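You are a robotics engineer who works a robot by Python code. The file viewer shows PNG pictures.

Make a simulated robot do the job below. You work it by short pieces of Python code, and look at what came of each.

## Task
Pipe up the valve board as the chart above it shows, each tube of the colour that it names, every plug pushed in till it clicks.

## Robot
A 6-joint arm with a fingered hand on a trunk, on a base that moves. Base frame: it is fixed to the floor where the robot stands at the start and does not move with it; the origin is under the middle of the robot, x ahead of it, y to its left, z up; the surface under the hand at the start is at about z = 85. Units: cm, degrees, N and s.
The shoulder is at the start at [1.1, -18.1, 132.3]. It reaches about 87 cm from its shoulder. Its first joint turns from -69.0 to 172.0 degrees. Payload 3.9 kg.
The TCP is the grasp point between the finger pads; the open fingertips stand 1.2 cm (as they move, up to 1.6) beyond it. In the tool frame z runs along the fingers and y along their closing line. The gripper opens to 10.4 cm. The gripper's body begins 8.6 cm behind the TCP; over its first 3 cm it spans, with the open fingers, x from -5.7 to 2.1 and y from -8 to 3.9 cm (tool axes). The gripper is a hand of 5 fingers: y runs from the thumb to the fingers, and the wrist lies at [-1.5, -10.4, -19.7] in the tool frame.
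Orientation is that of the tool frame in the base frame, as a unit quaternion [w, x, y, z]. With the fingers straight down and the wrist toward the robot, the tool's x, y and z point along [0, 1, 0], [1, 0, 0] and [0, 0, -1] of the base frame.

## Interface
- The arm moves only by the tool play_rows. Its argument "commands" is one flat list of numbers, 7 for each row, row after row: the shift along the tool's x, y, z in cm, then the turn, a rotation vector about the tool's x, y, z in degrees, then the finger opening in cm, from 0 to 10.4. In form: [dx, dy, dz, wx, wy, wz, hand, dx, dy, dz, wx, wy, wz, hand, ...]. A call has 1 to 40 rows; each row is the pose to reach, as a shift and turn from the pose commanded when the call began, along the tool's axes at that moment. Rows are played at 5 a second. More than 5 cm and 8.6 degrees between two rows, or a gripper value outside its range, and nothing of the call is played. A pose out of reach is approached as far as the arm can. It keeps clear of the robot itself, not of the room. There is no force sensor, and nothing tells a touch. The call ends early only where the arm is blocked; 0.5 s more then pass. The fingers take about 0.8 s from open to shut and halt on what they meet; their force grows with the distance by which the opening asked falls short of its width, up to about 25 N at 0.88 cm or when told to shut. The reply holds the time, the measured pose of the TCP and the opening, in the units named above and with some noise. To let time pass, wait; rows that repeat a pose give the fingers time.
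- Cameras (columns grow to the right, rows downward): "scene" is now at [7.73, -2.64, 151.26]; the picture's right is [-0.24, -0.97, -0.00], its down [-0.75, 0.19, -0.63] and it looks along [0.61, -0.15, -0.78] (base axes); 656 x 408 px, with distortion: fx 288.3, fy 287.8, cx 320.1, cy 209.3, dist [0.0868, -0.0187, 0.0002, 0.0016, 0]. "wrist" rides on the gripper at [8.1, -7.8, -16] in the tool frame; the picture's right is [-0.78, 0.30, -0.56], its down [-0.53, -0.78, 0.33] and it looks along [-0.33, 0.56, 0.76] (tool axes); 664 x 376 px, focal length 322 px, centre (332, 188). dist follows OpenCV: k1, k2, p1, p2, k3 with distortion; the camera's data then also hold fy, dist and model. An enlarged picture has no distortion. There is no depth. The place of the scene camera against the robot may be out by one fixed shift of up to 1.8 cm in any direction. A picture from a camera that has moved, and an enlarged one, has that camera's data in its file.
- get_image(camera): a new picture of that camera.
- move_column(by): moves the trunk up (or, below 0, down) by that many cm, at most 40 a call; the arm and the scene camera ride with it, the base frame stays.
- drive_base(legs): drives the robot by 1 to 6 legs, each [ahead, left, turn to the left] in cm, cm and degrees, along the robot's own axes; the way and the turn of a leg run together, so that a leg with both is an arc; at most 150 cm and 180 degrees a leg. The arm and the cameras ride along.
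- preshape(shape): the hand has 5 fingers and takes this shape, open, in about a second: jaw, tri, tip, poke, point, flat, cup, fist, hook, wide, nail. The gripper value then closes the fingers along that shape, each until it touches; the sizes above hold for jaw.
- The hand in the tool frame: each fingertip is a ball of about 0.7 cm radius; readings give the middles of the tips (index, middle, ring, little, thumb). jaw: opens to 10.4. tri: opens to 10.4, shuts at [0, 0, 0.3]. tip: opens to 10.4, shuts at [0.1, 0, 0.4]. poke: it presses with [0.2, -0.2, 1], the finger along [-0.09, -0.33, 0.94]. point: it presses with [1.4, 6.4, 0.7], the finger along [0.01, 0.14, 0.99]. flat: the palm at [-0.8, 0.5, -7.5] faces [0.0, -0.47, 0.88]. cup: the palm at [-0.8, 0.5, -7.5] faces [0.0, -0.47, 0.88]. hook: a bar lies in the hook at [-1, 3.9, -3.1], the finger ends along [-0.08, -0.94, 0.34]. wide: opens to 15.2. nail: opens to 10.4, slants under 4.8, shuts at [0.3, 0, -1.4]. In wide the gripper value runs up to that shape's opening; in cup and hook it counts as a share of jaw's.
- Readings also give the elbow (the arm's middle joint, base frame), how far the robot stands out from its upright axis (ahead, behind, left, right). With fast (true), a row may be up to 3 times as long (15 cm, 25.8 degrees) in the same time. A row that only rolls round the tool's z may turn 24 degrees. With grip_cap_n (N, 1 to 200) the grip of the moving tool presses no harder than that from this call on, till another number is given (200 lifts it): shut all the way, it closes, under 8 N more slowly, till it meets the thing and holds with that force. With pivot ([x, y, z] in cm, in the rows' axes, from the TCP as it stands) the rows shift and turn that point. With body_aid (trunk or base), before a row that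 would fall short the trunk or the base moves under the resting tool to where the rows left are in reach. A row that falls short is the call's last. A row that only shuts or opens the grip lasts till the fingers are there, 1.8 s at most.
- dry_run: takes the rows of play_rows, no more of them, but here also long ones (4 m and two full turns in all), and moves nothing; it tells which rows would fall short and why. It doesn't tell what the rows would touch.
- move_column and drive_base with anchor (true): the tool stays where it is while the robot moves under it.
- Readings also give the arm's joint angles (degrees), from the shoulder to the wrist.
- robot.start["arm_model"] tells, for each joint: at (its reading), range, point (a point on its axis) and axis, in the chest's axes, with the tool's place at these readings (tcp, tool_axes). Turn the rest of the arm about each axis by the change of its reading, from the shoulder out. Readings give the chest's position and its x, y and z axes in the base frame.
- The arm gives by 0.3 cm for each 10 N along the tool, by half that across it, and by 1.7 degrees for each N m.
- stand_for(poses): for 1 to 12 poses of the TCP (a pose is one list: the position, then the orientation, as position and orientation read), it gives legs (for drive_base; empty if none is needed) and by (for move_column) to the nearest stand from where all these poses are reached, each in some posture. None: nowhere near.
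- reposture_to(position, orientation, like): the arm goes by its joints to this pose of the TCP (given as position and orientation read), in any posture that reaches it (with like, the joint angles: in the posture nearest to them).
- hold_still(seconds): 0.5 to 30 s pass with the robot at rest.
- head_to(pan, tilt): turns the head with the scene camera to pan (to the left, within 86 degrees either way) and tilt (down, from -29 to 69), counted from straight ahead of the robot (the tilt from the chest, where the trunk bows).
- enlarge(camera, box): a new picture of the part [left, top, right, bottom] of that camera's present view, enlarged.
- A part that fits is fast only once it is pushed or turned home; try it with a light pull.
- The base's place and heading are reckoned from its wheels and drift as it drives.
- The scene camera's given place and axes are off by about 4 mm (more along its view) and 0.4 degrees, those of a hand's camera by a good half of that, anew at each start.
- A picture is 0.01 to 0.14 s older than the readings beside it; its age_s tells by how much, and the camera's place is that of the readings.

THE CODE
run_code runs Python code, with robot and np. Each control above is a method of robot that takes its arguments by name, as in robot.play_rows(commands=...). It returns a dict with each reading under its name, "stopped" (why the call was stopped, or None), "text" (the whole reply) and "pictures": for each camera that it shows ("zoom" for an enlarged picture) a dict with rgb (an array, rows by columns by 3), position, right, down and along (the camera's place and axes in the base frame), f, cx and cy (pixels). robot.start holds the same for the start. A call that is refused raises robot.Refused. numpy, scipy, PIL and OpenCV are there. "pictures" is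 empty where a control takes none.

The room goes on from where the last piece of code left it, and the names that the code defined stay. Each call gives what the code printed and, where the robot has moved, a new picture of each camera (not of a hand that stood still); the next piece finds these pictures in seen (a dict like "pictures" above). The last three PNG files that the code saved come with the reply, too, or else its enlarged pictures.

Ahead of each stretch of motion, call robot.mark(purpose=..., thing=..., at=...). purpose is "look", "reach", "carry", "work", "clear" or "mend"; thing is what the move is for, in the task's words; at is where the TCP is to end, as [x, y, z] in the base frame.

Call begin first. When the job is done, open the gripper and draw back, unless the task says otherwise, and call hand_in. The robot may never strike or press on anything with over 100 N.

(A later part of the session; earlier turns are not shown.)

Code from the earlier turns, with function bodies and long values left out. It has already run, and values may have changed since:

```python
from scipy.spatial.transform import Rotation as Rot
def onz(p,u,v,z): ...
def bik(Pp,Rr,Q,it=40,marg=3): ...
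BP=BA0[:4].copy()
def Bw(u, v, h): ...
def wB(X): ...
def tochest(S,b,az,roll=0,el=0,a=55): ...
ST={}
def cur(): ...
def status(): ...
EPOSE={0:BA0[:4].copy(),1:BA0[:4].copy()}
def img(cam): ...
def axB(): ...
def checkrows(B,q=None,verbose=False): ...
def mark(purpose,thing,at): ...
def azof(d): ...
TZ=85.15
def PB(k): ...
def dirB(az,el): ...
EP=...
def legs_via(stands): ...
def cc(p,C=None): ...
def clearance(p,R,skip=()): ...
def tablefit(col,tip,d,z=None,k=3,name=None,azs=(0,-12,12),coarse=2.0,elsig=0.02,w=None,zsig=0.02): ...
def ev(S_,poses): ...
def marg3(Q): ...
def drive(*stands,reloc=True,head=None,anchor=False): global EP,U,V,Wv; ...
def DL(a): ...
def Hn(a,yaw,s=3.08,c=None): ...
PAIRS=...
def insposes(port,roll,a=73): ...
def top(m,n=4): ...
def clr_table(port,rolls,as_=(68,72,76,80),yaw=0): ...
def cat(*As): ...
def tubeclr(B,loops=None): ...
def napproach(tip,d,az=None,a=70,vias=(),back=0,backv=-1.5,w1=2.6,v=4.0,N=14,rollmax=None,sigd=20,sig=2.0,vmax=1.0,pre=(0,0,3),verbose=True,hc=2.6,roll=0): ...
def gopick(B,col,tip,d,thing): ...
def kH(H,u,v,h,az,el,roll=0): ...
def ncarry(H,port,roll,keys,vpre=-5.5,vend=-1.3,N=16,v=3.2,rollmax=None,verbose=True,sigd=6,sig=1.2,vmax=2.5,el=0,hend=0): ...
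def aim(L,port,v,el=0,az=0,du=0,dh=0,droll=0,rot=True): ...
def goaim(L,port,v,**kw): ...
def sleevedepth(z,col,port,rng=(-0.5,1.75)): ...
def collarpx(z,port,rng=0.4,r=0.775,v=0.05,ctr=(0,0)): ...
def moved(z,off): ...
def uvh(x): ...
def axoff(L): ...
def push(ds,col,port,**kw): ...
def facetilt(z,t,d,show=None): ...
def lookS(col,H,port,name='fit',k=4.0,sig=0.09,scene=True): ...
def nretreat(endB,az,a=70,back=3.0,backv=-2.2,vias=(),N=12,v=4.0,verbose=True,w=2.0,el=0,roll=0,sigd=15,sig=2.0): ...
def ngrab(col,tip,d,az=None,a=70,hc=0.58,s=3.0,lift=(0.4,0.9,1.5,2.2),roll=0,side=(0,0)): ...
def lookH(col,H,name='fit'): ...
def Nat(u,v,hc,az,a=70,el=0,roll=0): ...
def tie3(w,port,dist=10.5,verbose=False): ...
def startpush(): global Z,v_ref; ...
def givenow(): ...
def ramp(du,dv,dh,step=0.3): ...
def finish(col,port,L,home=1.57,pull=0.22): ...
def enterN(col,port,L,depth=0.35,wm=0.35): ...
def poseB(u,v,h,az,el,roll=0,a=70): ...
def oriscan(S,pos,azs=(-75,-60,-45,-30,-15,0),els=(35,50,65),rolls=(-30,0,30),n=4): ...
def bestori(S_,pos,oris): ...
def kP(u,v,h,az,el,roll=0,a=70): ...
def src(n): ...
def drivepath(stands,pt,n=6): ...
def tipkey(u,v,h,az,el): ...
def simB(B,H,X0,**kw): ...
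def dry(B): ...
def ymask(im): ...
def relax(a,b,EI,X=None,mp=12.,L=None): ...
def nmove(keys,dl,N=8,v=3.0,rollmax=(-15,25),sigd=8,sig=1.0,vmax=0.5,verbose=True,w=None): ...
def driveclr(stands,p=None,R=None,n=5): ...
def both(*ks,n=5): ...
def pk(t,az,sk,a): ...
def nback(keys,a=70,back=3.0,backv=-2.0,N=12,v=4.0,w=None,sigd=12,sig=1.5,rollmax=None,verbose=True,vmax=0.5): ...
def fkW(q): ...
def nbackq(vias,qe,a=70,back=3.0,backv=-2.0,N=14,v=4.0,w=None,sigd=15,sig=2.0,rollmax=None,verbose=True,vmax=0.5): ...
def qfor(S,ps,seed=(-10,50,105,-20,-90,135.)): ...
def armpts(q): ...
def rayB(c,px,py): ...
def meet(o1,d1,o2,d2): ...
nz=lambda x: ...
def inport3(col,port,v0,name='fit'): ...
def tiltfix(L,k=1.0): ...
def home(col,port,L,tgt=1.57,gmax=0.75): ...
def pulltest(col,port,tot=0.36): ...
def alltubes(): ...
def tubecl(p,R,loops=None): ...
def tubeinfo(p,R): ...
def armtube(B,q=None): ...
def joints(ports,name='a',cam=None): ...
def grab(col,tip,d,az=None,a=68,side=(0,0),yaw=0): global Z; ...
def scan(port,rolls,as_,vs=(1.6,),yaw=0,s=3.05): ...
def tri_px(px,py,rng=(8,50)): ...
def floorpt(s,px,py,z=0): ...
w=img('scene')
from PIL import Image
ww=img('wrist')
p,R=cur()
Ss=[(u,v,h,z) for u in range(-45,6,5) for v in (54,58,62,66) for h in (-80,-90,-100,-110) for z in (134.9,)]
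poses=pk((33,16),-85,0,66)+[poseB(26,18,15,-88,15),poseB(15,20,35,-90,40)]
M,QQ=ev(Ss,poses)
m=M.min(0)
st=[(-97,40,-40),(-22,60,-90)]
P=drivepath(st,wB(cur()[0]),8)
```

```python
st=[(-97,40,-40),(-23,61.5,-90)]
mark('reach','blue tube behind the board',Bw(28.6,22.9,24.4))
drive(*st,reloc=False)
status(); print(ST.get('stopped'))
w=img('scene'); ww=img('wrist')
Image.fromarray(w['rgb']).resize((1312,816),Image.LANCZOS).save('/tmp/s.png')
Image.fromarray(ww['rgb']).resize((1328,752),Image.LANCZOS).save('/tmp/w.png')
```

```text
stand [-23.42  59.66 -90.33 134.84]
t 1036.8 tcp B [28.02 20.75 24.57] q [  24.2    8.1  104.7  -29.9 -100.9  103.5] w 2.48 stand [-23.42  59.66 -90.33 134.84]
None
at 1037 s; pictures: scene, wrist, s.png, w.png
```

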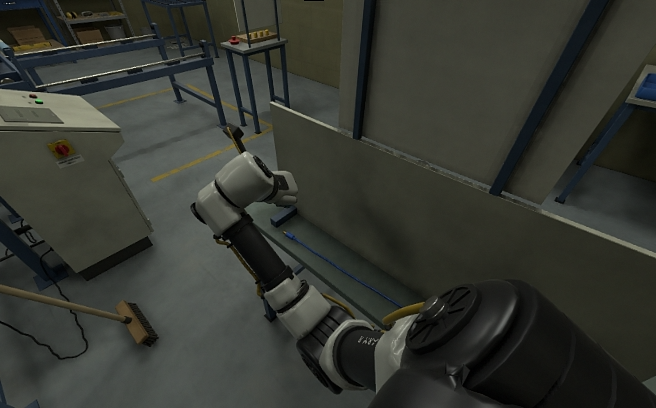

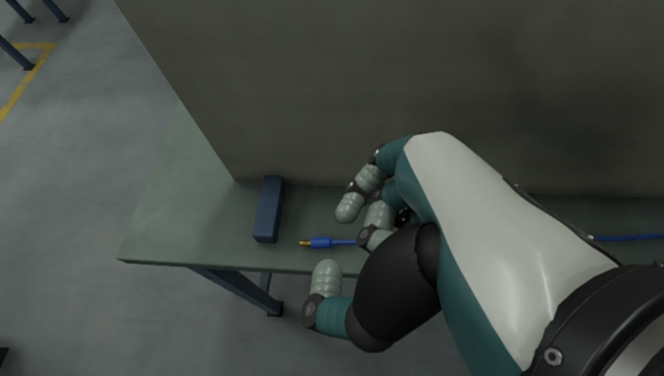

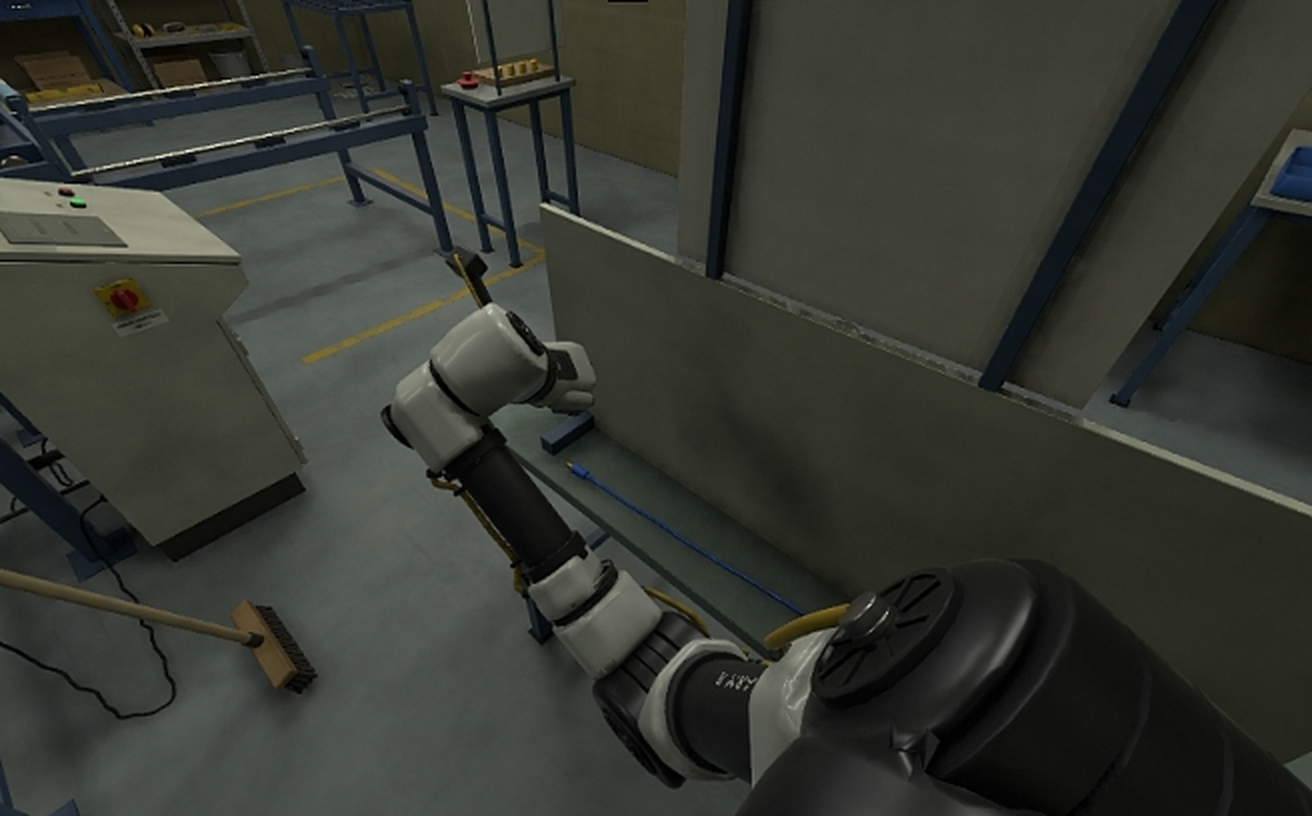

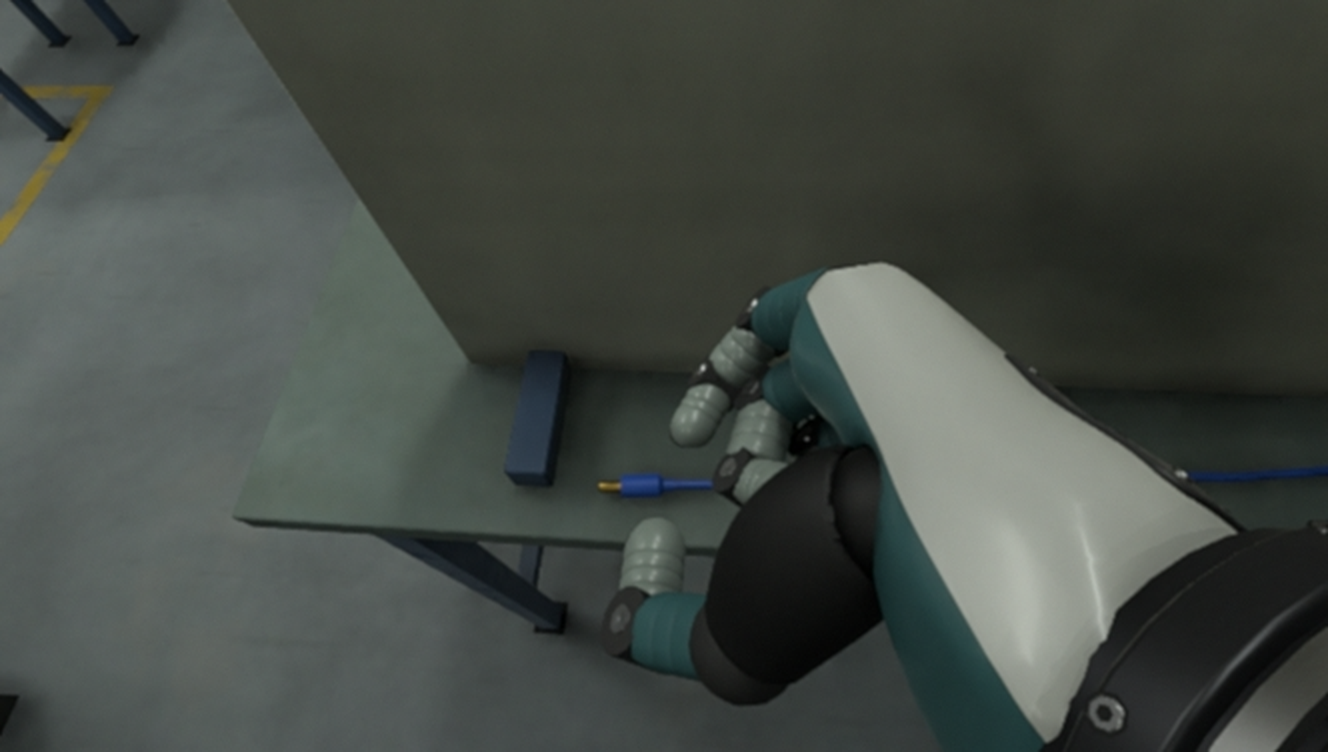

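```python
for nm,px in [('board corner',(471,363)),('back face',(690,375)),('back face',(1100,388)),('back face',(1320,394)),('bench corner',(234,517)),('bench edge',(700,549)),('foot',(554,486)),('foot',(515,486))]:
    print(nm,wB(onz(cc(ww),px[0]/2,px[1]/2,TZ)))
for nm,px in [('tip',(599,487)),('sleeve end',(661,486)),('tube',(1200,476)),('tube',(1325,471))]:
    print(nm,wB(onz(cc(ww),px[0]/2,px[1]/2,TZ+0.6)))
for nm,px in [('tip',(566,463)),('tube',(700,552)),('tube',(803,612))]:
    print(nm,wB(onz(cc(w),px[0]/2,px[1]/2,TZ+0.6)))
for nm,px in [('board top corner',(541,205)),('top',(1310,512)),('post',(713,277)),('post',(990,390))]:
    print(nm,wB(onz(cc(w),px[0]/2,px[1]/2,TZ+36)))
print(BP, wB(cc(w)['position']))
```

```text
board corner [45.9   2.68  0.  ]
back face [28.43  3.29  0.  ]
back face [-1.3   3.55  0.  ]
back face [-15.95   3.6    0.  ]
bench corner [60.77 15.81  0.  ]
bench edge [27.18 16.49  0.  ]
foot [37.72 12.53  0.  ]
foot [40.55 12.65  0.  ]
tip [34.36 12.67  0.6 ]
sleeve end [30.03 12.42  0.6 ]
tube [-5.64 10.27  0.6 ]
tube [-13.49   9.61   0.6 ]
tip [34.44 12.82  0.6 ]
tube [ 7.76 11.95  0.6 ]
tube [-7.36 10.34  0.6 ]
board top corner [47.03  1.51 36.  ]
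top [-33.51   2.76  36.  ]
post [16.46  1.92 36.  ]
post [-13.85   2.72  36.  ]
[ 73.6  -18.63  97.06   0.2 ] [-18.01  52.72  69.05]
at 1037 s; pictures: none, as the robot has not moved
```

```python
Xc=Bw(45.9,2.75,0); BP[3]-=np.radians(0.8); dlt=Xc-Bw(44.3,6.7,0); BP[:2]+=dlt[:2]; EPOSE[EP]=BP.copy(); U,V,Wv=axB()
status()
X=onz(cc(ww),599/2,487/2,TZ+0.75); print(wB(X))
col='blue'
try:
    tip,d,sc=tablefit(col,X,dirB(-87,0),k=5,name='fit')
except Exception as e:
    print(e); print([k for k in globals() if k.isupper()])
```

```text
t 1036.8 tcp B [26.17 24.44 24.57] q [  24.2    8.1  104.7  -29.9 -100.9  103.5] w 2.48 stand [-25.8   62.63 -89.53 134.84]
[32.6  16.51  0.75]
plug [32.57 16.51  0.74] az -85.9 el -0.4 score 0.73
at 1037 s; pictures: fit.png
```

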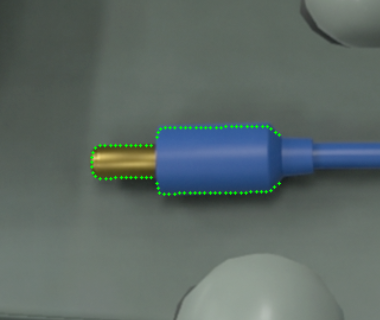

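```python
B=napproach(tip,d,a=66,w1=2.5,hc=2.8,pre=(0,0.3,3),N=8,vmax=40)
print(dry(B)); print([clearance(b[:3],Rot.from_quat(b[3:7]).as_matrix(),skip=('table',))[0] for b in B]); print(np.array([wB(b[:3]) for b in B]).round(1))
checkrows(B,verbose=True)
```

```text
[26. 24. 25.] az -105 el 13 roll 8 [  24.    9.  104.  -29. -101.  104.] det -1.0
[27. 21. 19.] az -99 el 8 roll 5 [ 22.  14.  96. -23. -94. 102.] det -1.13
[28. 20. 14.] az -94 el 5 roll 4 [ 21.  15.  88. -21. -86. 100.] det -1.25
[29. 18.  9.] az -90 el 2 roll 2 [ 21.  15.  78. -21. -76.  99.] det -1.32
[30. 17.  4.] az -86 el 0 roll 0 [ 22.  16.  67. -21. -64.  97.] det -1.25
10 {'margin': 15.3, 'maxstep': 7.2, 'arm_clear': 18.8, 'q': array([ 22.,  16.,  60., -23., -59., 100.])} (2.8, 'board', 6) tubes 14.0
ok
[(10.4, 'board', 6), (9.0, 'board', 6), (8.0, 'board', 6), (7.1, 'board', 6), (5.9, 'board', 6), (4.6, 'board', 6), (3.6, 'board', 6), (3.0, 'board', 6), (2.8, 'board', 6), (2.8, 'board', 6)]
[[26.4 23.7 23.8]
 [26.7 22.2 22.2]
 [27.5 21.4 19.2]
 [28.2 20.6 15.5]
 [28.8 19.5 12. ]
 [29.4 18.2  8.6]
 [29.8 17.1  5.8]
 [29.9 16.5  3.6]
 [29.9 16.3  2.1]
 [29.9 16.3  1.4]]
[26.4 23.7 23.8] [  24   10  103  -28 -100  104] 0.0 elbow [-8. 39. 21.]
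[26.7 22.2 22.2] [ 23  12 100 -26 -98 103] 0.0 elbow [-9. 37. 21.]
[27.5 21.4 19.2] [ 22  14  96 -23 -93 102] 0.0 elbow [-9. 36. 21.]
[28.2 20.6 15.5] [ 21  14  90 -21 -88 101] 0.0 elbow [-10.  36.  21.]
[28.8 19.5 12. ] [ 21  15  84 -21 -81  99] 0.0 elbow [-10.  36.  21.]
[29.4 18.2  8.6] [ 21  16  77 -21 -74  98] 0.0 elbow [-10.  35.  21.]
[29.8 17.1  5.8] [ 21  16  70 -21 -68  97] 0.0 elbow [-10.  35.  21.]
[29.9 16.5  3.6] [ 22  16  65 -22 -63  98] 0.0 elbow [-10.  35.  21.]
[29.9 16.3  2.1] [ 22  16  62 -23 -60  99] 0.0 elbow [-10.  35.  21.]
[29.9 16.3  1.4] [ 22  16  60 -23 -59 100] 0.02 elbow [-9. 35. 21.]
at 1037 s; pictures: scene, wrist
```

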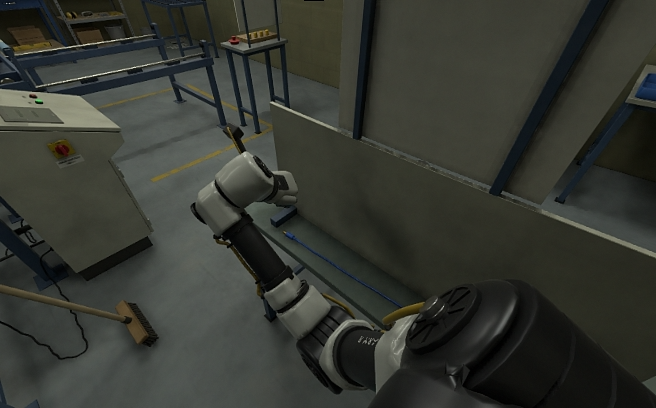

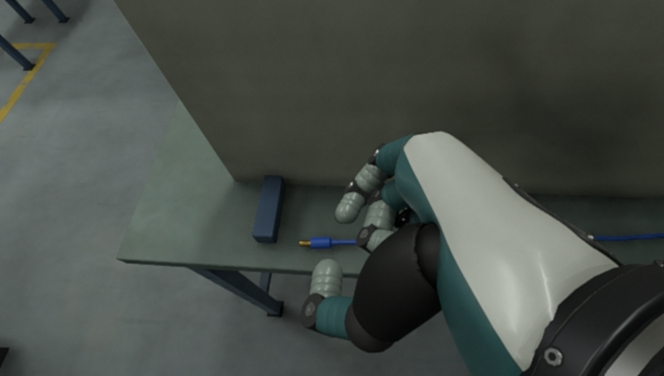

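```python
tip,d,sc=gopick(B,'blue',tip,d,'blue tube for 3A and CLAMP IN'); status()
```

```text
10 rows; err uvh [0.13 0.05 0.02] ang 0.25 w 2.48 tcp [30.07 16.31  1.41]
plug [32.58 16.4   0.74] az -84.6 el -0.5 score 0.77
t 1039.3 tcp B [30.1  16.29  1.26] q [ 22.   15.4  60.8 -23.8 -59.   99.8] w 2.48 stand [-25.82  62.65 -89.53 134.72]
at 1039 s; pictures: scene, wrist, fit.png
```

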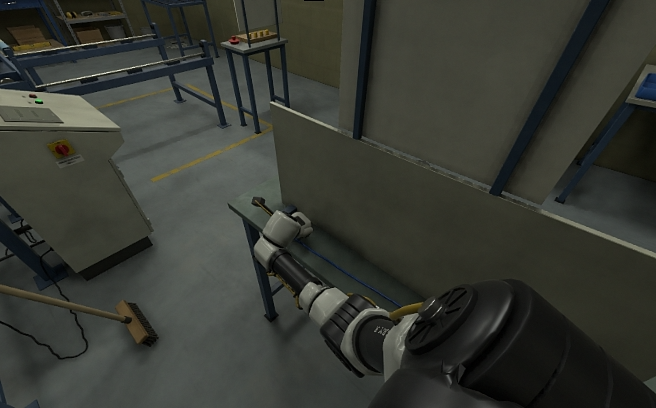

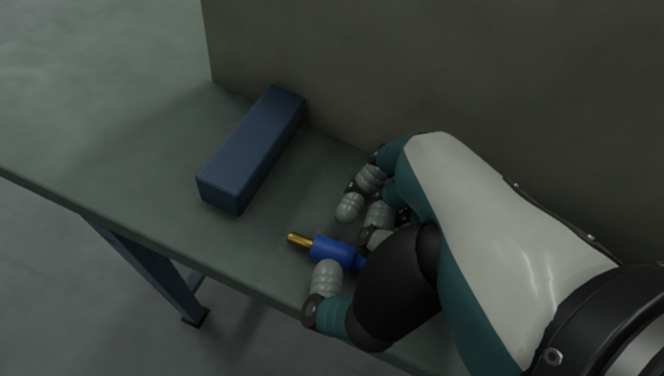

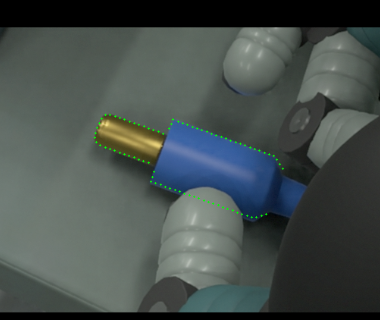

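```python
mark('reach','blue tube for 3A and CLAMP IN',cur()[0]-[0,0,2.2])
H=grab('blue',tip,d,az=-85,a=66); status()
```

```text
1041.0 [ 3.05 -0.42 -1.32 -1.45  0.36  0.2 ] 1.37 hc 0.68
1042.0 [ 2.5  -0.18 -1.48 -1.49  0.37  0.23] 1.03 hc 0.66
1043.3 [ 2.52 -0.17 -1.37 -1.48  0.3   0.34] 0.98 hc 2.56
t 1043.3 s 3.02 a 65.5 yaw -0.8 pts 61 face -0.7 73 gap 2.52
t 1043.3 tcp B [29.84 16.03  1.14] q [ 21.8  15.7  60.9 -23.4 -58.8  99.8] w 0.98 stand [-25.82  62.65 -89.53 134.72]
at 1043 s; pictures: scene, wrist, a.png, fit.png
```

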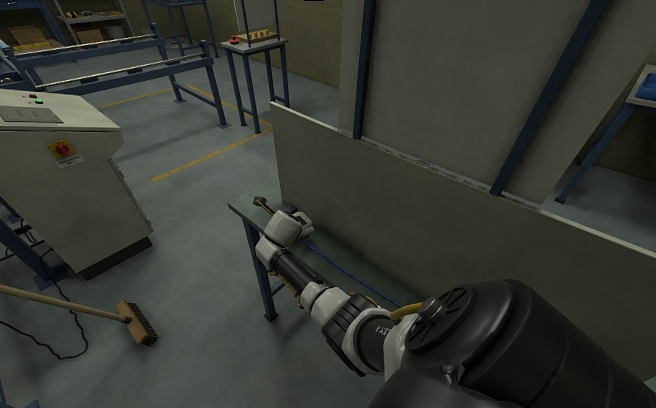

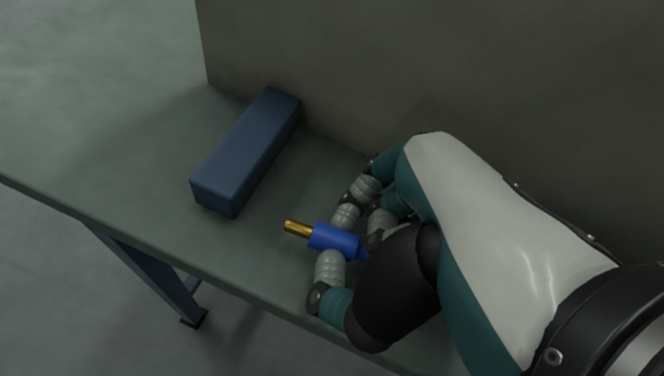

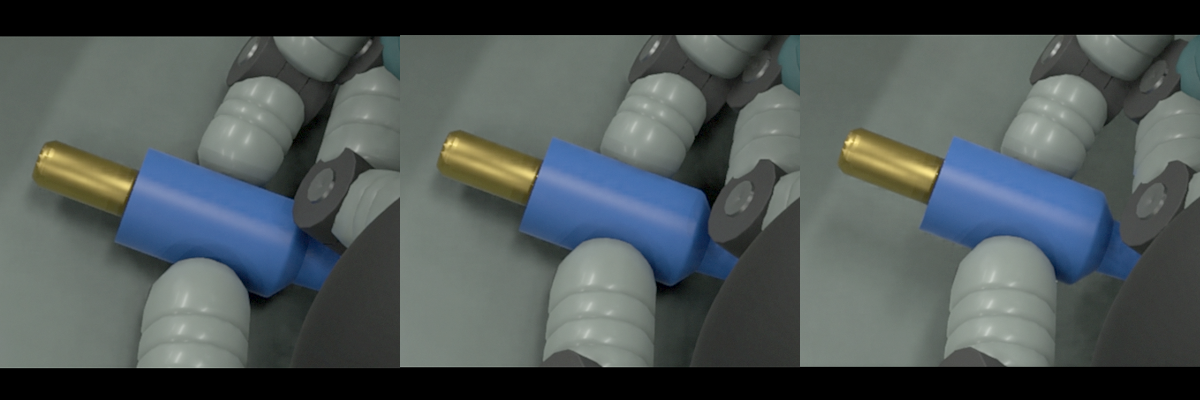

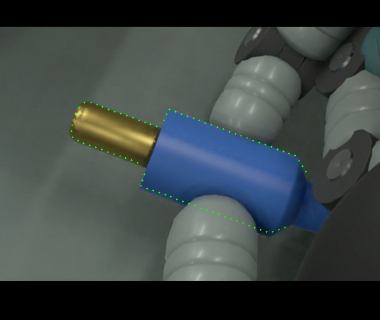

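```python
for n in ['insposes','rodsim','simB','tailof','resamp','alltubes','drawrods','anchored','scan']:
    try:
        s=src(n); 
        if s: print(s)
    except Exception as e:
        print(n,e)
for k in ['3A','4A','CLAMP_IN','SUP','HOOD_IN','P','LIFT_OUT']: print(k,PB(k))
```

```text
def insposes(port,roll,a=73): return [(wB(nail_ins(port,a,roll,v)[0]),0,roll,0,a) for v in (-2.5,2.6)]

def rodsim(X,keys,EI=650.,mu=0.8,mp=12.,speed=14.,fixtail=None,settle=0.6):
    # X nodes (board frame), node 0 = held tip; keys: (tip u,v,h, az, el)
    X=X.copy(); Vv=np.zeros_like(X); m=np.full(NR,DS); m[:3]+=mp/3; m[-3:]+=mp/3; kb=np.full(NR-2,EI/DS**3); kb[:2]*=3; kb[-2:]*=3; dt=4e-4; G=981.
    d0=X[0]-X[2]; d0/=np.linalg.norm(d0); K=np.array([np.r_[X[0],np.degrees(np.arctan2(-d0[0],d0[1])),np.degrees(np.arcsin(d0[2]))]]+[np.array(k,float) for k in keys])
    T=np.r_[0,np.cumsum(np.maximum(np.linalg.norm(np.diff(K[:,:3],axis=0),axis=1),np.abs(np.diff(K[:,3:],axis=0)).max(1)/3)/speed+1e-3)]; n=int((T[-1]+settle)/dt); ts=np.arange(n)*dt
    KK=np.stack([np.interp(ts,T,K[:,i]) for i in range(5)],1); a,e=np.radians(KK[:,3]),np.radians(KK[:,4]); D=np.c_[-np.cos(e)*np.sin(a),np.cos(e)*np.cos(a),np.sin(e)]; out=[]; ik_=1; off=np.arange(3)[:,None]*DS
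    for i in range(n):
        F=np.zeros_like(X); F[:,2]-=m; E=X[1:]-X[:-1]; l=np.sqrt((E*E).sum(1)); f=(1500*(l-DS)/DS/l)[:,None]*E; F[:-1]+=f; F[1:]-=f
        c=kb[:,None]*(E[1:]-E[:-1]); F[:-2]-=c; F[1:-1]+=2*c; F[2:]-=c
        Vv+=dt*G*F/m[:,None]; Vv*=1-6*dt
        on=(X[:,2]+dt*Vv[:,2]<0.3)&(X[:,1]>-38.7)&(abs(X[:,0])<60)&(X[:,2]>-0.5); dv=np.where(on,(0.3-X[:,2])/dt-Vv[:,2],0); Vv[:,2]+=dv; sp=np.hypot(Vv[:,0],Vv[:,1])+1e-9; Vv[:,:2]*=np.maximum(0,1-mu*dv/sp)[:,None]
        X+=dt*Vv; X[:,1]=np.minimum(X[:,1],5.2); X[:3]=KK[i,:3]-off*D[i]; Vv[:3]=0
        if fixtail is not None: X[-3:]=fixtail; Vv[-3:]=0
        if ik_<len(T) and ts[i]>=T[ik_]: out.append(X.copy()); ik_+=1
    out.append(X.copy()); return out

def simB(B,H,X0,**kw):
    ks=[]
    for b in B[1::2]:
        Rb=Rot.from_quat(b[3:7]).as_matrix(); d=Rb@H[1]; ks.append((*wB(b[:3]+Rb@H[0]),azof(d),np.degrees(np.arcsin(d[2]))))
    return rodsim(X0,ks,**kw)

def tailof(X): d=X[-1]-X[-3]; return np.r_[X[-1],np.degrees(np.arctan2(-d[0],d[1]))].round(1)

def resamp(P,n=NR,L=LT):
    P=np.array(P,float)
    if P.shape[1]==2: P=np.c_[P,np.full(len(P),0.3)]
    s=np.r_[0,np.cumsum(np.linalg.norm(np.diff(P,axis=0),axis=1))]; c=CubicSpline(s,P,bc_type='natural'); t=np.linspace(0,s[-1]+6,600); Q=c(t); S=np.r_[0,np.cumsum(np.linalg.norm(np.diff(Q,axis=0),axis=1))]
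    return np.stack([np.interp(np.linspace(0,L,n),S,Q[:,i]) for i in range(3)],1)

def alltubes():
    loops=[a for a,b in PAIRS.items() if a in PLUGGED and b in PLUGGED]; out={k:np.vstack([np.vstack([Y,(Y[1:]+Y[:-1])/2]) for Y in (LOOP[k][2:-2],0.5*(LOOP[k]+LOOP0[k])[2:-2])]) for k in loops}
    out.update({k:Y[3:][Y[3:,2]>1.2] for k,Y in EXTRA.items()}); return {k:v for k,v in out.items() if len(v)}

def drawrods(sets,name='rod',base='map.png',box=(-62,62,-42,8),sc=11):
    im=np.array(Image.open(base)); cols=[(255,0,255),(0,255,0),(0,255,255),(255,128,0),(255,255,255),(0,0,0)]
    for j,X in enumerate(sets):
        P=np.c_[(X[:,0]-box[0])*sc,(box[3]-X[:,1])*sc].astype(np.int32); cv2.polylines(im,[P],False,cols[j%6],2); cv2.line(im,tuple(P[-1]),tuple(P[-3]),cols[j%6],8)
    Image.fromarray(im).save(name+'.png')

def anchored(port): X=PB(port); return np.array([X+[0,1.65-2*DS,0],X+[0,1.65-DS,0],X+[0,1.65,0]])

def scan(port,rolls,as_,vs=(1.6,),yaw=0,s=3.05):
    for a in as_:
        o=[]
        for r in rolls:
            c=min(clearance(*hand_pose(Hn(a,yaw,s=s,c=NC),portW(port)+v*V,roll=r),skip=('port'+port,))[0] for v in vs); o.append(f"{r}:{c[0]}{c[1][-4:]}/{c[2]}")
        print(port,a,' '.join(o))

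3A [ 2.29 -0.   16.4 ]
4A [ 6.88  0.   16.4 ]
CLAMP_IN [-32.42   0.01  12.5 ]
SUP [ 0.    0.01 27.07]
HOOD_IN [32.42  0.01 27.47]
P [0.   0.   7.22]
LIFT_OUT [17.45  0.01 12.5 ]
at 1043 s; pictures: none, as the robot has not moved
```

```python
for k,T in alltubes().items():
    print(k,len(T),T[::max(1,len(T)//8)].round(0).tolist())
print(PAIRS)
```

```text
1B 118 [[-7.0, -2.0, 12.0], [15.0, -14.0, 12.0], [32.0, -4.0, 27.0], [12.0, -13.0, 11.0], [32.0, -7.0, 27.0], [10.0, -13.0, 10.0], [30.0, -9.0, 25.0], [7.0, -12.0, 9.0], [29.0, -11.0, 23.0]]
2B 118 [[-2.0, -2.0, 12.0], [-19.0, -17.0, 10.0], [-32.0, -4.0, 27.0], [-17.0, -18.0, 8.0], [-32.0, -6.0, 27.0], [-14.0, -16.0, 7.0], [-32.0, -9.0, 25.0], [-11.0, -16.0, 6.0], [-30.0, -11.0, 23.0]]
3B 118 [[2.0, -2.0, 12.0], [-7.0, -22.0, 0.0], [-17.0, -4.0, 12.0], [-4.0, -21.0, 1.0], [-18.0, -7.0, 11.0], [-1.0, -20.0, 1.0], [-18.0, -10.0, 10.0], [1.0, -18.0, 3.0], [-18.0, -12.0, 8.0]]
4B 118 [[7.0, -2.0, 12.0], [19.0, -21.0, 0.0], [32.0, -4.0, 12.0], [16.0, -20.0, 1.0], [32.0, -7.0, 11.0], [13.0, -19.0, 1.0], [32.0, -10.0, 10.0], [11.0, -17.0, 2.0], [32.0, -12.0, 8.0]]
1A 118 [[-7.0, -2.0, 16.0], [8.0, -19.0, 8.0], [17.0, -4.0, 27.0], [6.0, -18.0, 8.0], [17.0, -7.0, 26.0], [3.0, -14.0, 5.0], [17.0, -9.0, 23.0], [0.0, -14.0, 6.0], [17.0, -10.0, 21.0]]
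2A 118 [[-2.0, -2.0, 16.0], [-14.0, -20.0, 8.0], [-18.0, -4.0, 27.0], [-12.0, -19.0, 7.0], [-18.0, -7.0, 26.0], [-9.0, -15.0, 4.0], [-18.0, -9.0, 23.0], [-6.0, -14.0, 5.0], [-19.0, -10.0, 21.0]]
T4 17 [[17.0, -4.0, 13.0], [17.0, -8.0, 13.0], [16.0, -12.0, 12.0], [15.0, -16.0, 11.0], [13.0, -18.0, 9.0], [10.0, -20.0, 6.0], [7.0, -22.0, 4.0], [4.0, -23.0, 2.0], [0.0, -24.0, 1.0]]
{'1B': 'HOOD_IN', '2B': 'SHUT_IN', '3B': 'CLAMP_OUT', '4B': 'LIFT_IN', '1A': 'HOOD_OUT', '2A': 'SHUT_OUT', '3A': 'CLAMP_IN', '4A': 'LIFT_OUT', 'P': 'SUP'}
at 1043 s; pictures: none, as the robot has not moved
```

```python
Ss=[(u,v,h,z) for u in range(-70,-14,5) for v in (-70,-74,-78) for h in (0,10,20,30,40) for z in (125,130,134.9)]
groups={'3A':insposes('3A',44,70),'4A':insposes('4A',35,72),'CL':insposes('CLAMP_IN',-35,72),'T4':pk((-28.7,-29.6),103,-12,68),'B4':pk((-43,-28),95,-12,68),'red':pk((-52,-23),91,-12,68),'SUP':insposes('SUP',30,72)}
MM={}
for k,ps in groups.items():
    M,QQ=ev(Ss,ps); MM[k]=M.min(0)
for need in (['3A'],['3A','T4','4A'],['3A','B4','CL'],['3A','T4','4A','B4','CL'],['T4','4A','red','SUP'],['B4','CL']):
    m=np.min([MM[k] for k in need],0); print(need)
    for i in np.argsort(-m)[:7]: print('  ',Ss[i],{k:int(MM[k][i]) for k in MM})
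```

```text
['3A']
   (-30, -74, 30, 134.9) {'3A': 33, '4A': 31, 'CL': -82, 'T4': 17, 'B4': -10, 'red': -6, 'SUP': 12}
   (-15, -78, 40, 134.9) {'3A': 31, '4A': 29, 'CL': -95, 'T4': 5, 'B4': -4, 'red': 6, 'SUP': 5}
   (-25, -74, 30, 134.9) {'3A': 30, '4A': 30, 'CL': -86, 'T4': 7, 'B4': -15, 'red': -51, 'SUP': 6}
   (-35, -70, 20, 134.9) {'3A': 30, '4A': 27, 'CL': -76, 'T4': 15, 'B4': -51, 'red': -57, 'SUP': 7}
   (-20, -74, 30, 134.9) {'3A': 27, '4A': 24, 'CL': -91, 'T4': -1, 'B4': -53, 'red': -53, 'SUP': 1}
   (-20, -70, 30, 134.9) {'3A': 27, '4A': 24, 'CL': -85, 'T4': -7, 'B4': -59, 'red': -59, 'SUP': -50}
   (-20, -78, 30, 134.9) {'3A': 27, '4A': 18, 'CL': -96, 'T4': 2, 'B4': -6, 'red': 1, 'SUP': 6}
['3A', 'T4', '4A']
   (-30, -74, 30, 130) {'3A': 24, '4A': 26, 'CL': -77, 'T4': 19, 'B4': -12, 'red': -50, 'SUP': 5}
   (-30, -74, 30, 134.9) {'3A': 33, '4A': 31, 'CL': -82, 'T4': 17, 'B4': -10, 'red': -6, 'SUP': 12}
   (-35, -70, 20, 130) {'3A': 24, '4A': 22, 'CL': -71, 'T4': 16, 'B4': -54, 'red': -60, 'SUP': 1}
   (-35, -70, 20, 134.9) {'3A': 30, '4A': 27, 'CL': -76, 'T4': 15, 'B4': -51, 'red': -57, 'SUP': 7}
   (-20, -78, 40, 134.9) {'3A': 24, '4A': 22, 'CL': -91, 'T4': 13, 'B4': -6, 'red': 7, 'SUP': 12}
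   (-25, -78, 30, 125) {'3A': 18, '4A': 16, 'CL': -86, 'T4': 13, 'B4': -8, 'red': -51, 'SUP': -50}
   (-30, -74, 30, 125) {'3A': 12, '4A': 16, 'CL': -73, 'T4': 12, 'B4': -15, 'red': -53, 'SUP': -51}
['3A', 'B4', 'CL']
   (-45, -70, 30, 134.9) {'3A': -50, '4A': -54, 'CL': -10, 'T4': -3, 'B4': 12, 'red': -1, 'SUP': -57}
   (-45, -70, 30, 130) {'3A': -50, '4A': -51, 'CL': 14, 'T4': -53, 'B4': 13, 'red': -3, 'SUP': -58}
   (-45, -70, 20, 125) {'3A': -50, '4A': -54, 'CL': 8, 'T4': -52, 'B4': 0, 'red': -51, 'SUP': 3}
   (-45, -70, 40, 134.9) {'3A': -51, '4A': -53, 'CL': 11, 'T4': -66, 'B4': 22, 'red': 8, 'SUP': -77}
   (-45, -74, 40, 130) {'3A': -52, '4A': -55, 'CL': 12, 'T4': -78, 'B4': 18, 'red': 14, 'SUP': -60}
   (-50, -70, 40, 130) {'3A': -53, '4A': -52, 'CL': 7, 'T4': -76, 'B4': 0, 'red': 20, 'SUP': -80}
   (-40, -74, 40, 130) {'3A': -53, '4A': -51, 'CL': -52, 'T4': -54, 'B4': 19, 'red': 5, 'SUP': -60}
['3A', 'T4', '4A', 'B4', 'CL']
   (-45, -70, 30, 130) {'3A': -50, '4A': -51, 'CL': 14, 'T4': -53, 'B4': 13, 'red': -3, 'SUP': -58}
   (-40, -70, 30, 130) {'3A': -54, '4A': -53, 'CL': -1, 'T4': -2, 'B4': 0, 'red': -11, 'SUP': -56}
   (-45, -70, 20, 125) {'3A': -50, '4A': -54, 'CL': 8, 'T4': -52, 'B4': 0, 'red': -51, 'SUP': 3}
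   (-45, -70, 30, 134.9) {'3A': -50, '4A': -54, 'CL': -10, 'T4': -3, 'B4': 12, 'red': -1, 'SUP': -57}
   (-40, -74, 40, 130) {'3A': -53, '4A': -51, 'CL': -52, 'T4': -54, 'B4': 19, 'red': 5, 'SUP': -60}
   (-40, -70, 40, 134.9) {'3A': -55, '4A': -53, 'CL': 7, 'T4': -4, 'B4': 11, 'red': 0, 'SUP': -73}
   (-45, -70, 20, 130) {'3A': -52, '4A': -54, 'CL': -55, 'T4': 5, 'B4': 0, 'red': -14, 'SUP': 10}
['T4', '4A', 'red', 'SUP']
   (-20, -78, 40, 134.9) {'3A': 24, '4A': 22, 'CL': -91, 'T4': 13, 'B4': -6, 'red': 7, 'SUP': 12}
   (-15, -78, 40, 134.9) {'3A': 31, '4A': 29, 'CL': -95, 'T4': 5, 'B4': -4, 'red': 6, 'SUP': 5}
   (-25, -78, 40, 134.9) {'3A': 6, '4A': 8, 'CL': -87, 'T4': 22, 'B4': -1, 'red': 1, 'SUP': 2}
   (-20, -78, 30, 134.9) {'3A': 27, '4A': 18, 'CL': -96, 'T4': 2, 'B4': -6, 'red': 1, 'SUP': 6}
   (-25, -78, 30, 130) {'3A': 24, '4A': 11, 'CL': -89, 'T4': 12, 'B4': -10, 'red': 0, 'SUP': 3}
   (-20, -78, 40, 130) {'3A': -1, '4A': -3, 'CL': -88, 'T4': 15, 'B4': -7, 'red': 6, 'SUP': 5}
   (-15, -78, 30, 134.9) {'3A': 24, '4A': 22, 'CL': -100, 'T4': -4, 'B4': -52, 'red': 0, 'SUP': 5}
['B4', 'CL']
   (-55, -70, 30, 134.9) {'3A': -63, '4A': -61, 'CL': 20, 'T4': -59, 'B4': 17, 'red': 16, 'SUP': -53}
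   (-55, -70, 20, 130) {'3A': -62, '4A': -62, 'CL': 16, 'T4': -53, 'B4': 17, 'red': 6, 'SUP': -54}
   (-50, -70, 30, 130) {'3A': -56, '4A': -59, 'CL': 15, 'T4': -68, 'B4': 15, 'red': 7, 'SUP': -54}
   (-60, -70, 10, 125) {'3A': -64, '4A': -65, 'CL': 14, 'T4': -53, 'B4': 14, 'red': 4, 'SUP': -60}
   (-45, -70, 30, 130) {'3A': -50, '4A': -51, 'CL': 14, 'T4': -53, 'B4': 13, 'red': -3, 'SUP': -58}
   (-50, -70, 30, 134.9) {'3A': -57, '4A': -60, 'CL': 12, 'T4': -58, 'B4': 23, 'red': 7, 'SUP': -55}
   (-45, -74, 40, 130) {'3A': -52, '4A': -55, 'CL': 12, 'T4': -78, 'B4': 18, 'red': 14, 'SUP': -60}
at 1043 s; pictures: none, as the robot has not moved
```

```python
Hm=Hn(66,-0.8,3.02,c=H[0]-3.02*H[1])
for S in [(-30,-74,30,134.9),(-25,-76,35,134.9),(-20,-77,38,134.9),(-17,-78,40,134.9),(-12,-79,48,134.9),(-8,-80,55,134.9)]:
    base={k:int(ev([S],groups[k])[0].min()) for k in ('3A','4A','T4','red','SUP')}
    best=[]
    for az in (0,15,30,45,60):
        for el in (60,75,85):
            M,QQ=ev([S],[poseB(-45,-31,68,az,el,0,66)]); best.append((round(M[0,0]),az,el,QQ[0,0].round(0).tolist()))
    best.sort(key=lambda x:-x[0]-0.2*x[2]); print(S,base,best[:3])
```

```text
(-30, -74, 30, 134.9) {'3A': 33, '4A': 31, 'T4': 17, 'red': -6, 'SUP': 12} [(-64, 0, 85, [41.0, -23.0, 97.0, -141.0, -59.0, 148.0]), (-67, 15, 85, [32.0, -23.0, 109.0, -140.0, -36.0, 148.0]), (-67, 0, 75, [46.0, -23.0, 96.0, -135.0, -65.0, 134.0])]
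(-25, -76, 35, 134.9) {'3A': 30, '4A': 30, 'T4': 14, 'red': 0, 'SUP': 12} [(-61, 0, 85, [51.0, -23.0, 85.0, -131.0, -72.0, 147.0]), (-64, 15, 85, [43.0, -23.0, 97.0, -126.0, -53.0, 142.0]), (-63, 0, 75, [55.0, -23.0, 84.0, -126.0, -78.0, 136.0])]
(-20, -77, 38, 134.9) {'3A': 31, '4A': 29, 'T4': 10, 'red': 5, 'SUP': 9} [(-59, 0, 85, [58.0, -23.0, 72.0, -127.0, -81.0, 151.0]), (-62, 15, 85, [50.0, -23.0, 86.0, -123.0, -62.0, 146.0]), (-61, 0, 75, [62.0, -23.0, 70.0, -121.0, -87.0, 141.0])]
(-17, -78, 40, 134.9) {'3A': 33, '4A': 30, 'T4': 8, 'red': 7, 'SUP': 7} [(-58, 0, 85, [63.0, -23.0, 62.0, -124.0, -87.0, 154.0]), (-60, 15, 85, [54.0, -23.0, 78.0, -120.0, -68.0, 149.0]), (-59, 0, 75, [67.0, -23.0, 61.0, -118.0, -92.0, 145.0])]
(-12, -79, 48, 134.9) {'3A': -50, '4A': -50, 'T4': 11, 'red': 12, 'SUP': 11} [(-51, 0, 85, [70.0, -23.0, 49.0, -119.0, -94.0, 158.0]), (-52, 0, 75, [74.0, -23.0, 47.0, -112.0, -99.0, 151.0]), (-54, 15, 85, [61.0, -23.0, 68.0, -115.0, -77.0, 153.0])]
(-8, -80, 55, 134.9) {'3A': -57, '4A': -58, 'T4': 15, 'red': 10, 'SUP': -53} [(6, 0, 85, [76.0, -17.0, 39.0, -116.0, -99.0, 163.0]), (4, 15, 85, [66.0, -19.0, 60.0, -112.0, -82.0, 156.0]), (5, 0, 75, [80.0, -18.0, 36.0, -108.0, -103.0, 156.0])]
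at 1043 s; pictures: none, as the robot has not moved
```

```python
def bestq(S,ps,seeds=([25,30,65,-10,-80,110],[5,60,80,80,-60,60],[40,0,100,-120,-40,140],[40,0,100,0,30,100],[40,10,90,90,-40,0],[40,10,90,0,-10,100],[40,10,90,140,-40,-40])):
    T=tochest(S,*ps); n=len(seeds); Q,e=bik(np.tile(T[0],(n,1)),np.tile(T[1],(n,1,1)),np.array(seeds,float),it=50,marg=0); m=np.where(e<0.1,marg3(Q),-50-e); i=m.argmax(); return m[i],Q[i]
for S in [(-30,-74,30,134.9),(-20,-77,38,134.9),(-14,-79,44,134.9)]:
    print(S,{k:int(ev([S],groups[k])[0].min()) for k in ('3A','4A','T4','red','SUP')})
    for az in (0,30,60,80,100,120,140):
        o=[]
        for el in (45,60,80):
            m,q=bestq(S,poseB(-44,-31,66,az,el,0,66)); o.append((el,round(m),q.round(0).astype(int).tolist()))
        print('  ',az,o)
```

```text
(-30, -74, 30, 134.9) {'3A': 33, '4A': 31, 'T4': 17, 'red': -6, 'SUP': 12}
   0 [(45, -69, [64, -23, 89, -116, -97, 102]), (60, -69, [52, -23, 95, -128, -77, 118]), (80, -65, [37, -23, 100, -141, -58, 146])]
   30 [(45, -71, [9, 147, 144, 28, -42, 172]), (60, -74, [3, 147, 144, 29, -54, 172]), (80, -72, [19, -23, 121, -125, -9, 127])]
   60 [(45, -67, [72, -23, 123, -60, -108, 51]), (60, -77, [21, -23, 144, -164, 58, 172]), (80, -69, [11, -22, 125, -124, 6, 168])]
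   80 [(45, -57, [72, -23, 129, -19, -115, 62]), (60, -54, [64, -23, 136, -16, -113, 68]), (80, -58, [51, -23, 142, -13, -92, 72])]
   100 [(45, -55, [68, 0, 133, 37, -115, 90]), (60, 6, [58, 2, 138, 36, -108, 97]), (80, 2, [46, -4, 142, 29, -88, 101])]
   120 [(45, 12, [65, 19, 125, 72, -103, 91]), (60, 14, [56, 24, 130, 72, -84, 98]), (80, 9, [44, 22, 135, 65, -65, 106])]
   140 [(45, 17, [67, 23, 111, 93, -98, 77]), (60, 29, [59, 28, 115, 98, -81, 82]), (80, 23, [48, 29, 121, 100, -61, 88])]
(-20, -77, 38, 134.9) {'3A': 31, '4A': 29, 'T4': 10, 'red': 5, 'SUP': 9}
   0 [(45, -62, [75, -23, 64, -102, -110, 118]), (60, -63, [65, -23, 71, -114, -96, 128]), (80, -60, [55, -23, 75, -126, -81, 147])]
   30 [(45, -69, [66, -23, 93, -92, -90, 92]), (60, -70, [55, -23, 99, -101, -69, 102]), (80, -66, [42, -23, 101, -110, -46, 128])]
   60 [(45, -65, [68, -23, 110, -58, -96, 66]), (60, -69, [60, -23, 118, -60, -79, 69]), (80, -71, [48, -23, 122, -55, -51, 72])]
   80 [(45, -53, [69, -23, 116, -25, -110, 65]), (60, -55, [61, -23, 124, -23, -96, 70]), (80, -58, [49, -23, 129, -19, -74, 75])]
   100 [(45, -50, [68, -9, 120, 15, -115, 76]), (60, 13, [60, -8, 126, 18, -102, 85]), (80, 11, [49, -12, 130, 16, -81, 91])]
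   120 [(45, 9, [67, 9, 115, 52, -106, 82]), (60, 23, [59, 12, 121, 55, -90, 90]), (80, 19, [48, 10, 125, 52, -70, 98])]
   140 [(45, 15, [70, 16, 102, 77, -100, 71]), (60, 30, [62, 20, 106, 83, -85, 78]), (80, 32, [52, 20, 112, 86, -65, 85])]
(-14, -79, 44, 134.9) {'3A': 24, '4A': 20, 'T4': 9, 'red': 10, 'SUP': 9}
   0 [(45, -56, [84, -23, 44, -92, -115, 132]), (60, -57, [74, -23, 52, -105, -104, 138]), (80, -55, [65, -23, 58, -119, -92, 153])]
   30 [(45, -61, [70, -23, 80, -85, -93, 103]), (60, -63, [61, -23, 86, -93, -77, 113]), (80, -60, [50, -23, 89, -105, -58, 137])]
   60 [(45, -59, [68, -23, 100, -55, -92, 77]), (60, -61, [59, -23, 107, -56, -76, 82]), (80, -61, [48, -23, 110, -57, -50, 95])]
   80 [(45, 1, [69, -22, 108, -26, -102, 70]), (60, -51, [61, -23, 115, -23, -88, 76]), (80, -54, [50, -23, 119, -21, -65, 84])]
   100 [(45, 7, [69, -7, 112, 10, -108, 75]), (60, 17, [60, -6, 119, 13, -95, 83]), (80, 14, [50, -9, 123, 13, -73, 91])]
   120 [(45, 13, [69, 8, 108, 45, -102, 77]), (60, 28, [60, 11, 114, 49, -87, 86]), (80, 26, [50, 10, 118, 47, -66, 94])]
   140 [(45, 17, [72, 16, 95, 71, -98, 67]), (60, 32, [65, 19, 99, 78, -83, 74]), (80, 38, [55, 20, 105, 82, -64, 82])]
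at 1043 s; pictures: none, as the robot has not moved
```

```python
S2=(-30,-74,30,134.9)
for hp in [(-2,-28,24,-10,15,25),(0,-25,23,-5,10,30),(-4,-29,25,-10,15,30),(-2,-28,24,0,15,30)]:
    print(hp,bestq(S2,poseB(*hp,66)))
Ss=[(u,v,h,134.9) for u in range(-70,-44,4) for v in (-76,-80,-84,-88) for h in (0,10,20,30)]
poses=[poseB(-45,-31,67,0,78,0,66),poseB(-38,-31,57,-10,70,0,66),poseB(-20,-31,42,-25,50,10,66),poseB(-2,-28,24,-10,15,25,66)]
M,QQ=ev(Ss,poses); m=M.min(0)
for i in np.argsort(-m)[:12]: print(Ss[i],M[:,i].round(0),QQ[0,i].round(0),QQ[2,i].round(0),QQ[3,i].round(0))
```

```text
(-2, -28, 24, -10, 15, 25) (np.float64(-56.743226421551235), array([ -18.38,   33.94,  140.42,   -9.43, -115.  ,  155.05]))
(0, -25, 23, -5, 10, 30) (np.float64(-66.80512088970666), array([-28.48,  69.06, 144.  ,  41.14, -99.48, 172.  ]))
(-4, -29, 25, -10, 15, 30) (np.float64(-58.20285668000136), array([ -31.13,   57.86,  144.  ,   13.08, -112.14,  172.  ]))
(-2, -28, 24, 0, 15, 30) (np.float64(-62.10046509255423), array([ -39.87,   65.47,  144.  ,   17.01, -105.77,  172.  ]))
(-70, -88, 10, 134.9) [22. 22. 24. 15.] [ 52.  -1. 110. -52. -69. 111.] [ 16.  50. 104. -15. -85. 148.] [ 49.  53.  34.  31. -59.  83.]
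(-66, -88, 10, 134.9) [14. 23. 27. 40.] [ 53.  -9. 108. -60. -66. 111.] [ 20.  40. 106. -24. -88. 141.] [ 32.  56.  56.  35. -64.  98.]
(-66, -84, 10, 134.9) [10. 20. 18. 19.] [ 51. -13. 116. -60. -68. 104.] [  9.  50. 116. -17. -94. 150.] [  8.  68.  72.  49. -59. 112.]
(-62, -88, 10, 134.9) [ 6. 17. 26. 45.] [ 53. -17. 105. -68. -63. 113.] [ 24.  30. 107. -32. -89. 135.] [ 23.  57.  69.  35. -67. 108.]
(-70, -84, 0, 134.9) [ 4. 16. 34. 30.] [ 52. -19. 112. -56. -63. 103.] [ 26.  29. 105. -26. -81. 131.] [ 50.  44.  42.  26. -63.  83.]
(-62, -84, 10, 134.9) [ 1. 13. 20. 10.] [ 51. -22. 113. -69. -63. 105.] [ 17.  36. 117. -28. -95. 138.] [ -0.  72.  82.  48. -58. 124.]
(-66, -88, 0, 134.9) [ 0. 10. 25. 27.] [ 53. -23. 101. -64. -57. 112.] [ 33.  18.  97. -36. -77. 127.] [ 55.  38.  39.  18. -63.  86.]
(-70, -80, 0, 134.9) [ 0. 14. 29. 48.] [ 51. -23. 120. -56. -65.  95.] [ 18.  37. 114. -21. -86. 136.] [ 34.  52.  60.  36. -67.  92.]
(-58, -88, 10, 134.9) [-50.   9.  26.  44.] [ 52. -23. 102. -76. -60. 116.] [ 27.  21. 108. -41. -89. 130.] [ 19.  56.  78.  33. -71. 116.]
(-70, -84, 10, 134.9) [ 20.  19. -51.  24.] [ 51.  -3. 119. -52. -73. 104.] [ -6.  74. 116.  -1. -90. 172.] [ 22.  64.  58.  47. -60.  98.]
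(-70, -88, 0, 134.9) [  8.  18.  31. -52.] [ 54. -15. 103. -56. -60. 111.] [ 33.  24.  95. -30. -75. 129.] [ 78.  38.   2.  13. -45.  72.]
(-70, -76, 0, 134.9) [-53.  12.   9.  34.] [ 51. -23. 127. -57. -67.  87.] [  6.  50. 123. -14. -90. 149.] [ 16.  62.  73.  47. -63. 101.]
at 1043 s; pictures: none, as the robot has not moved
```

```python
hps=[(2,-27,24,-15,15,25),(3,-24,24,-10,10,30),(-2,-28,24,-10,15,25),(5,-26,24,-20,15,25)]
Ss=[(u,v,h,134.9) for u in range(-48,-27,3) for v in (-69,-71,-73) for h in (0,5,10,15,20,25,30)]
M3={k:ev(Ss,groups[k])[0].min(0) for k in ('3A','4A','T4','SUP','red')}
MH,_=ev(Ss,[poseB(*hp,66) for hp in hps])
m=np.minimum(np.minimum(M3['3A'],M3['4A']),MH.max(0))
for i in np.argsort(-m)[:14]: print(Ss[i],{k:int(v[i]) for k,v in M3.items()},MH[:,i].round(0))
Ss=[(u,v,h,134.9) for u in range(-72,-50,3) for v in (-78,-81,-84,-87,-90) for h in (0,5,10,15)]
poses=[poseB(-45,-31,67,0,78,0,66),poseB(-38,-31,57,-10,70,0,66),poseB(-20,-31,42,-25,50,10,66),poseB(*hps[0],66)]
M,QQ=ev(Ss,poses); m=M.min(0)
for i in np.argsort(-m)[:8]: print(Ss[i],M[:,i].round(0),QQ[0,i].round(0),QQ[2,i].round(0),QQ[3,i].round(0))
```

```text
(-30, -69, 5, 134.9) {'3A': 21, '4A': 11, 'T4': -12, 'SUP': 5, 'red': -78} [6. 9. 6. 6.]
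(-30, -69, 10, 134.9) {'3A': 20, '4A': 21, 'T4': -7, 'SUP': 3, 'red': -73} [ -5. -52.   2. -51.]
(-30, -71, 10, 134.9) {'3A': 21, '4A': -50, 'T4': -5, 'SUP': 6, 'red': -70} [ 4. -9.  5.  0.]
(-30, -71, 15, 134.9) {'3A': 23, '4A': 23, 'T4': 0, 'SUP': 4, 'red': -65} [-54. -58. -50. -55.]
(-33, -69, 10, 134.9) {'3A': 22, '4A': 17, 'T4': 0, 'SUP': 4, 'red': -69} [-54. -57. -51. -56.]
(-33, -69, 5, 134.9) {'3A': 15, '4A': -50, 'T4': -5, 'SUP': 7, 'red': -75} [ 4. -1.  5.  3.]
(-30, -73, 15, 134.9) {'3A': 13, '4A': -50, 'T4': 0, 'SUP': 7, 'red': -62} [-51. -55.  -2. -53.]
(-30, -69, 0, 134.9) {'3A': -14, '4A': -51, 'T4': -50, 'SUP': 9, 'red': -85} [7. 5. 5. 7.]
(-33, -71, 10, 134.9) {'3A': -14, '4A': -51, 'T4': 0, 'SUP': 8, 'red': -67} [-51. -54.  -4. -52.]
(-30, -71, 5, 134.9) {'3A': -50, '4A': -51, 'T4': -10, 'SUP': 9, 'red': -76} [7. 8. 7. 7.]
(-36, -69, 5, 134.9) {'3A': -50, '4A': -52, 'T4': 1, 'SUP': 9, 'red': -71} [-50. -52.  -5. -51.]
(-33, -69, 0, 134.9) {'3A': -51, '4A': -52, 'T4': -10, 'SUP': 10, 'red': -81} [8. 9. 8. 9.]
(-30, -73, 10, 134.9) {'3A': -51, '4A': -52, 'T4': -4, 'SUP': 10, 'red': -67} [8. 8. 6. 9.]
(-33, -71, 5, 134.9) {'3A': -51, '4A': -52, 'T4': -4, 'SUP': 11, 'red': -72} [10. 13.  8. 12.]
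(-63, -90, 15, 134.9) [17. 24. 23. 26.] [ 53.  -6. 106. -63. -67. 115.] [ 18.  43. 107. -23. -92. 145.] [ 37.  57.  45.  32. -62. 100.]
(-63, -87, 15, 134.9) [14. 21. 18. 21.] [ 52.  -9. 112. -64. -68. 109.] [ 10.  51. 115. -18. -97. 152.] [ 16.  66.  61.  44. -60. 112.]
(-66, -87, 10, 134.9) [13. 22. 26. 22.] [ 52. -10. 110. -60. -66. 109.] [ 18.  42. 109. -22. -89. 143.] [ 46.  53.  38.  28. -60.  92.]
(-60, -90, 15, 134.9) [12. 22. 22. 35.] [ 53. -11. 103. -69. -65. 116.] [ 22.  35. 107. -30. -93. 140.] [ 27.  59.  58.  34. -65. 110.]
(-63, -90, 10, 134.9) [10. 20. 29. 23.] [ 54. -13. 102. -66. -63. 116.] [ 26.  30. 102. -32. -86. 135.] [ 51.  48.  35.  21. -60.  93.]
(-66, -84, 10, 134.9) [10. 20. 18. 30.] [ 51. -13. 116. -60. -68. 104.] [  9.  50. 116. -17. -94. 150.] [ 27.  60.  55.  39. -62. 102.]
(-60, -87, 15, 134.9) [ 8. 20. 18. 17.] [ 52. -15. 109. -70. -65. 111.] [ 16.  40. 115. -27. -97. 143.] [  7.  69.  70.  45. -60. 122.]
(-63, -87, 10, 134.9) [ 7. 18. 25. 40.] [ 52. -16. 108. -66. -64. 110.] [ 21.  34. 110. -29. -90. 137.] [ 34.  54.  54.  31. -65. 102.]
at 1043 s; pictures: none, as the robot has not moved
```

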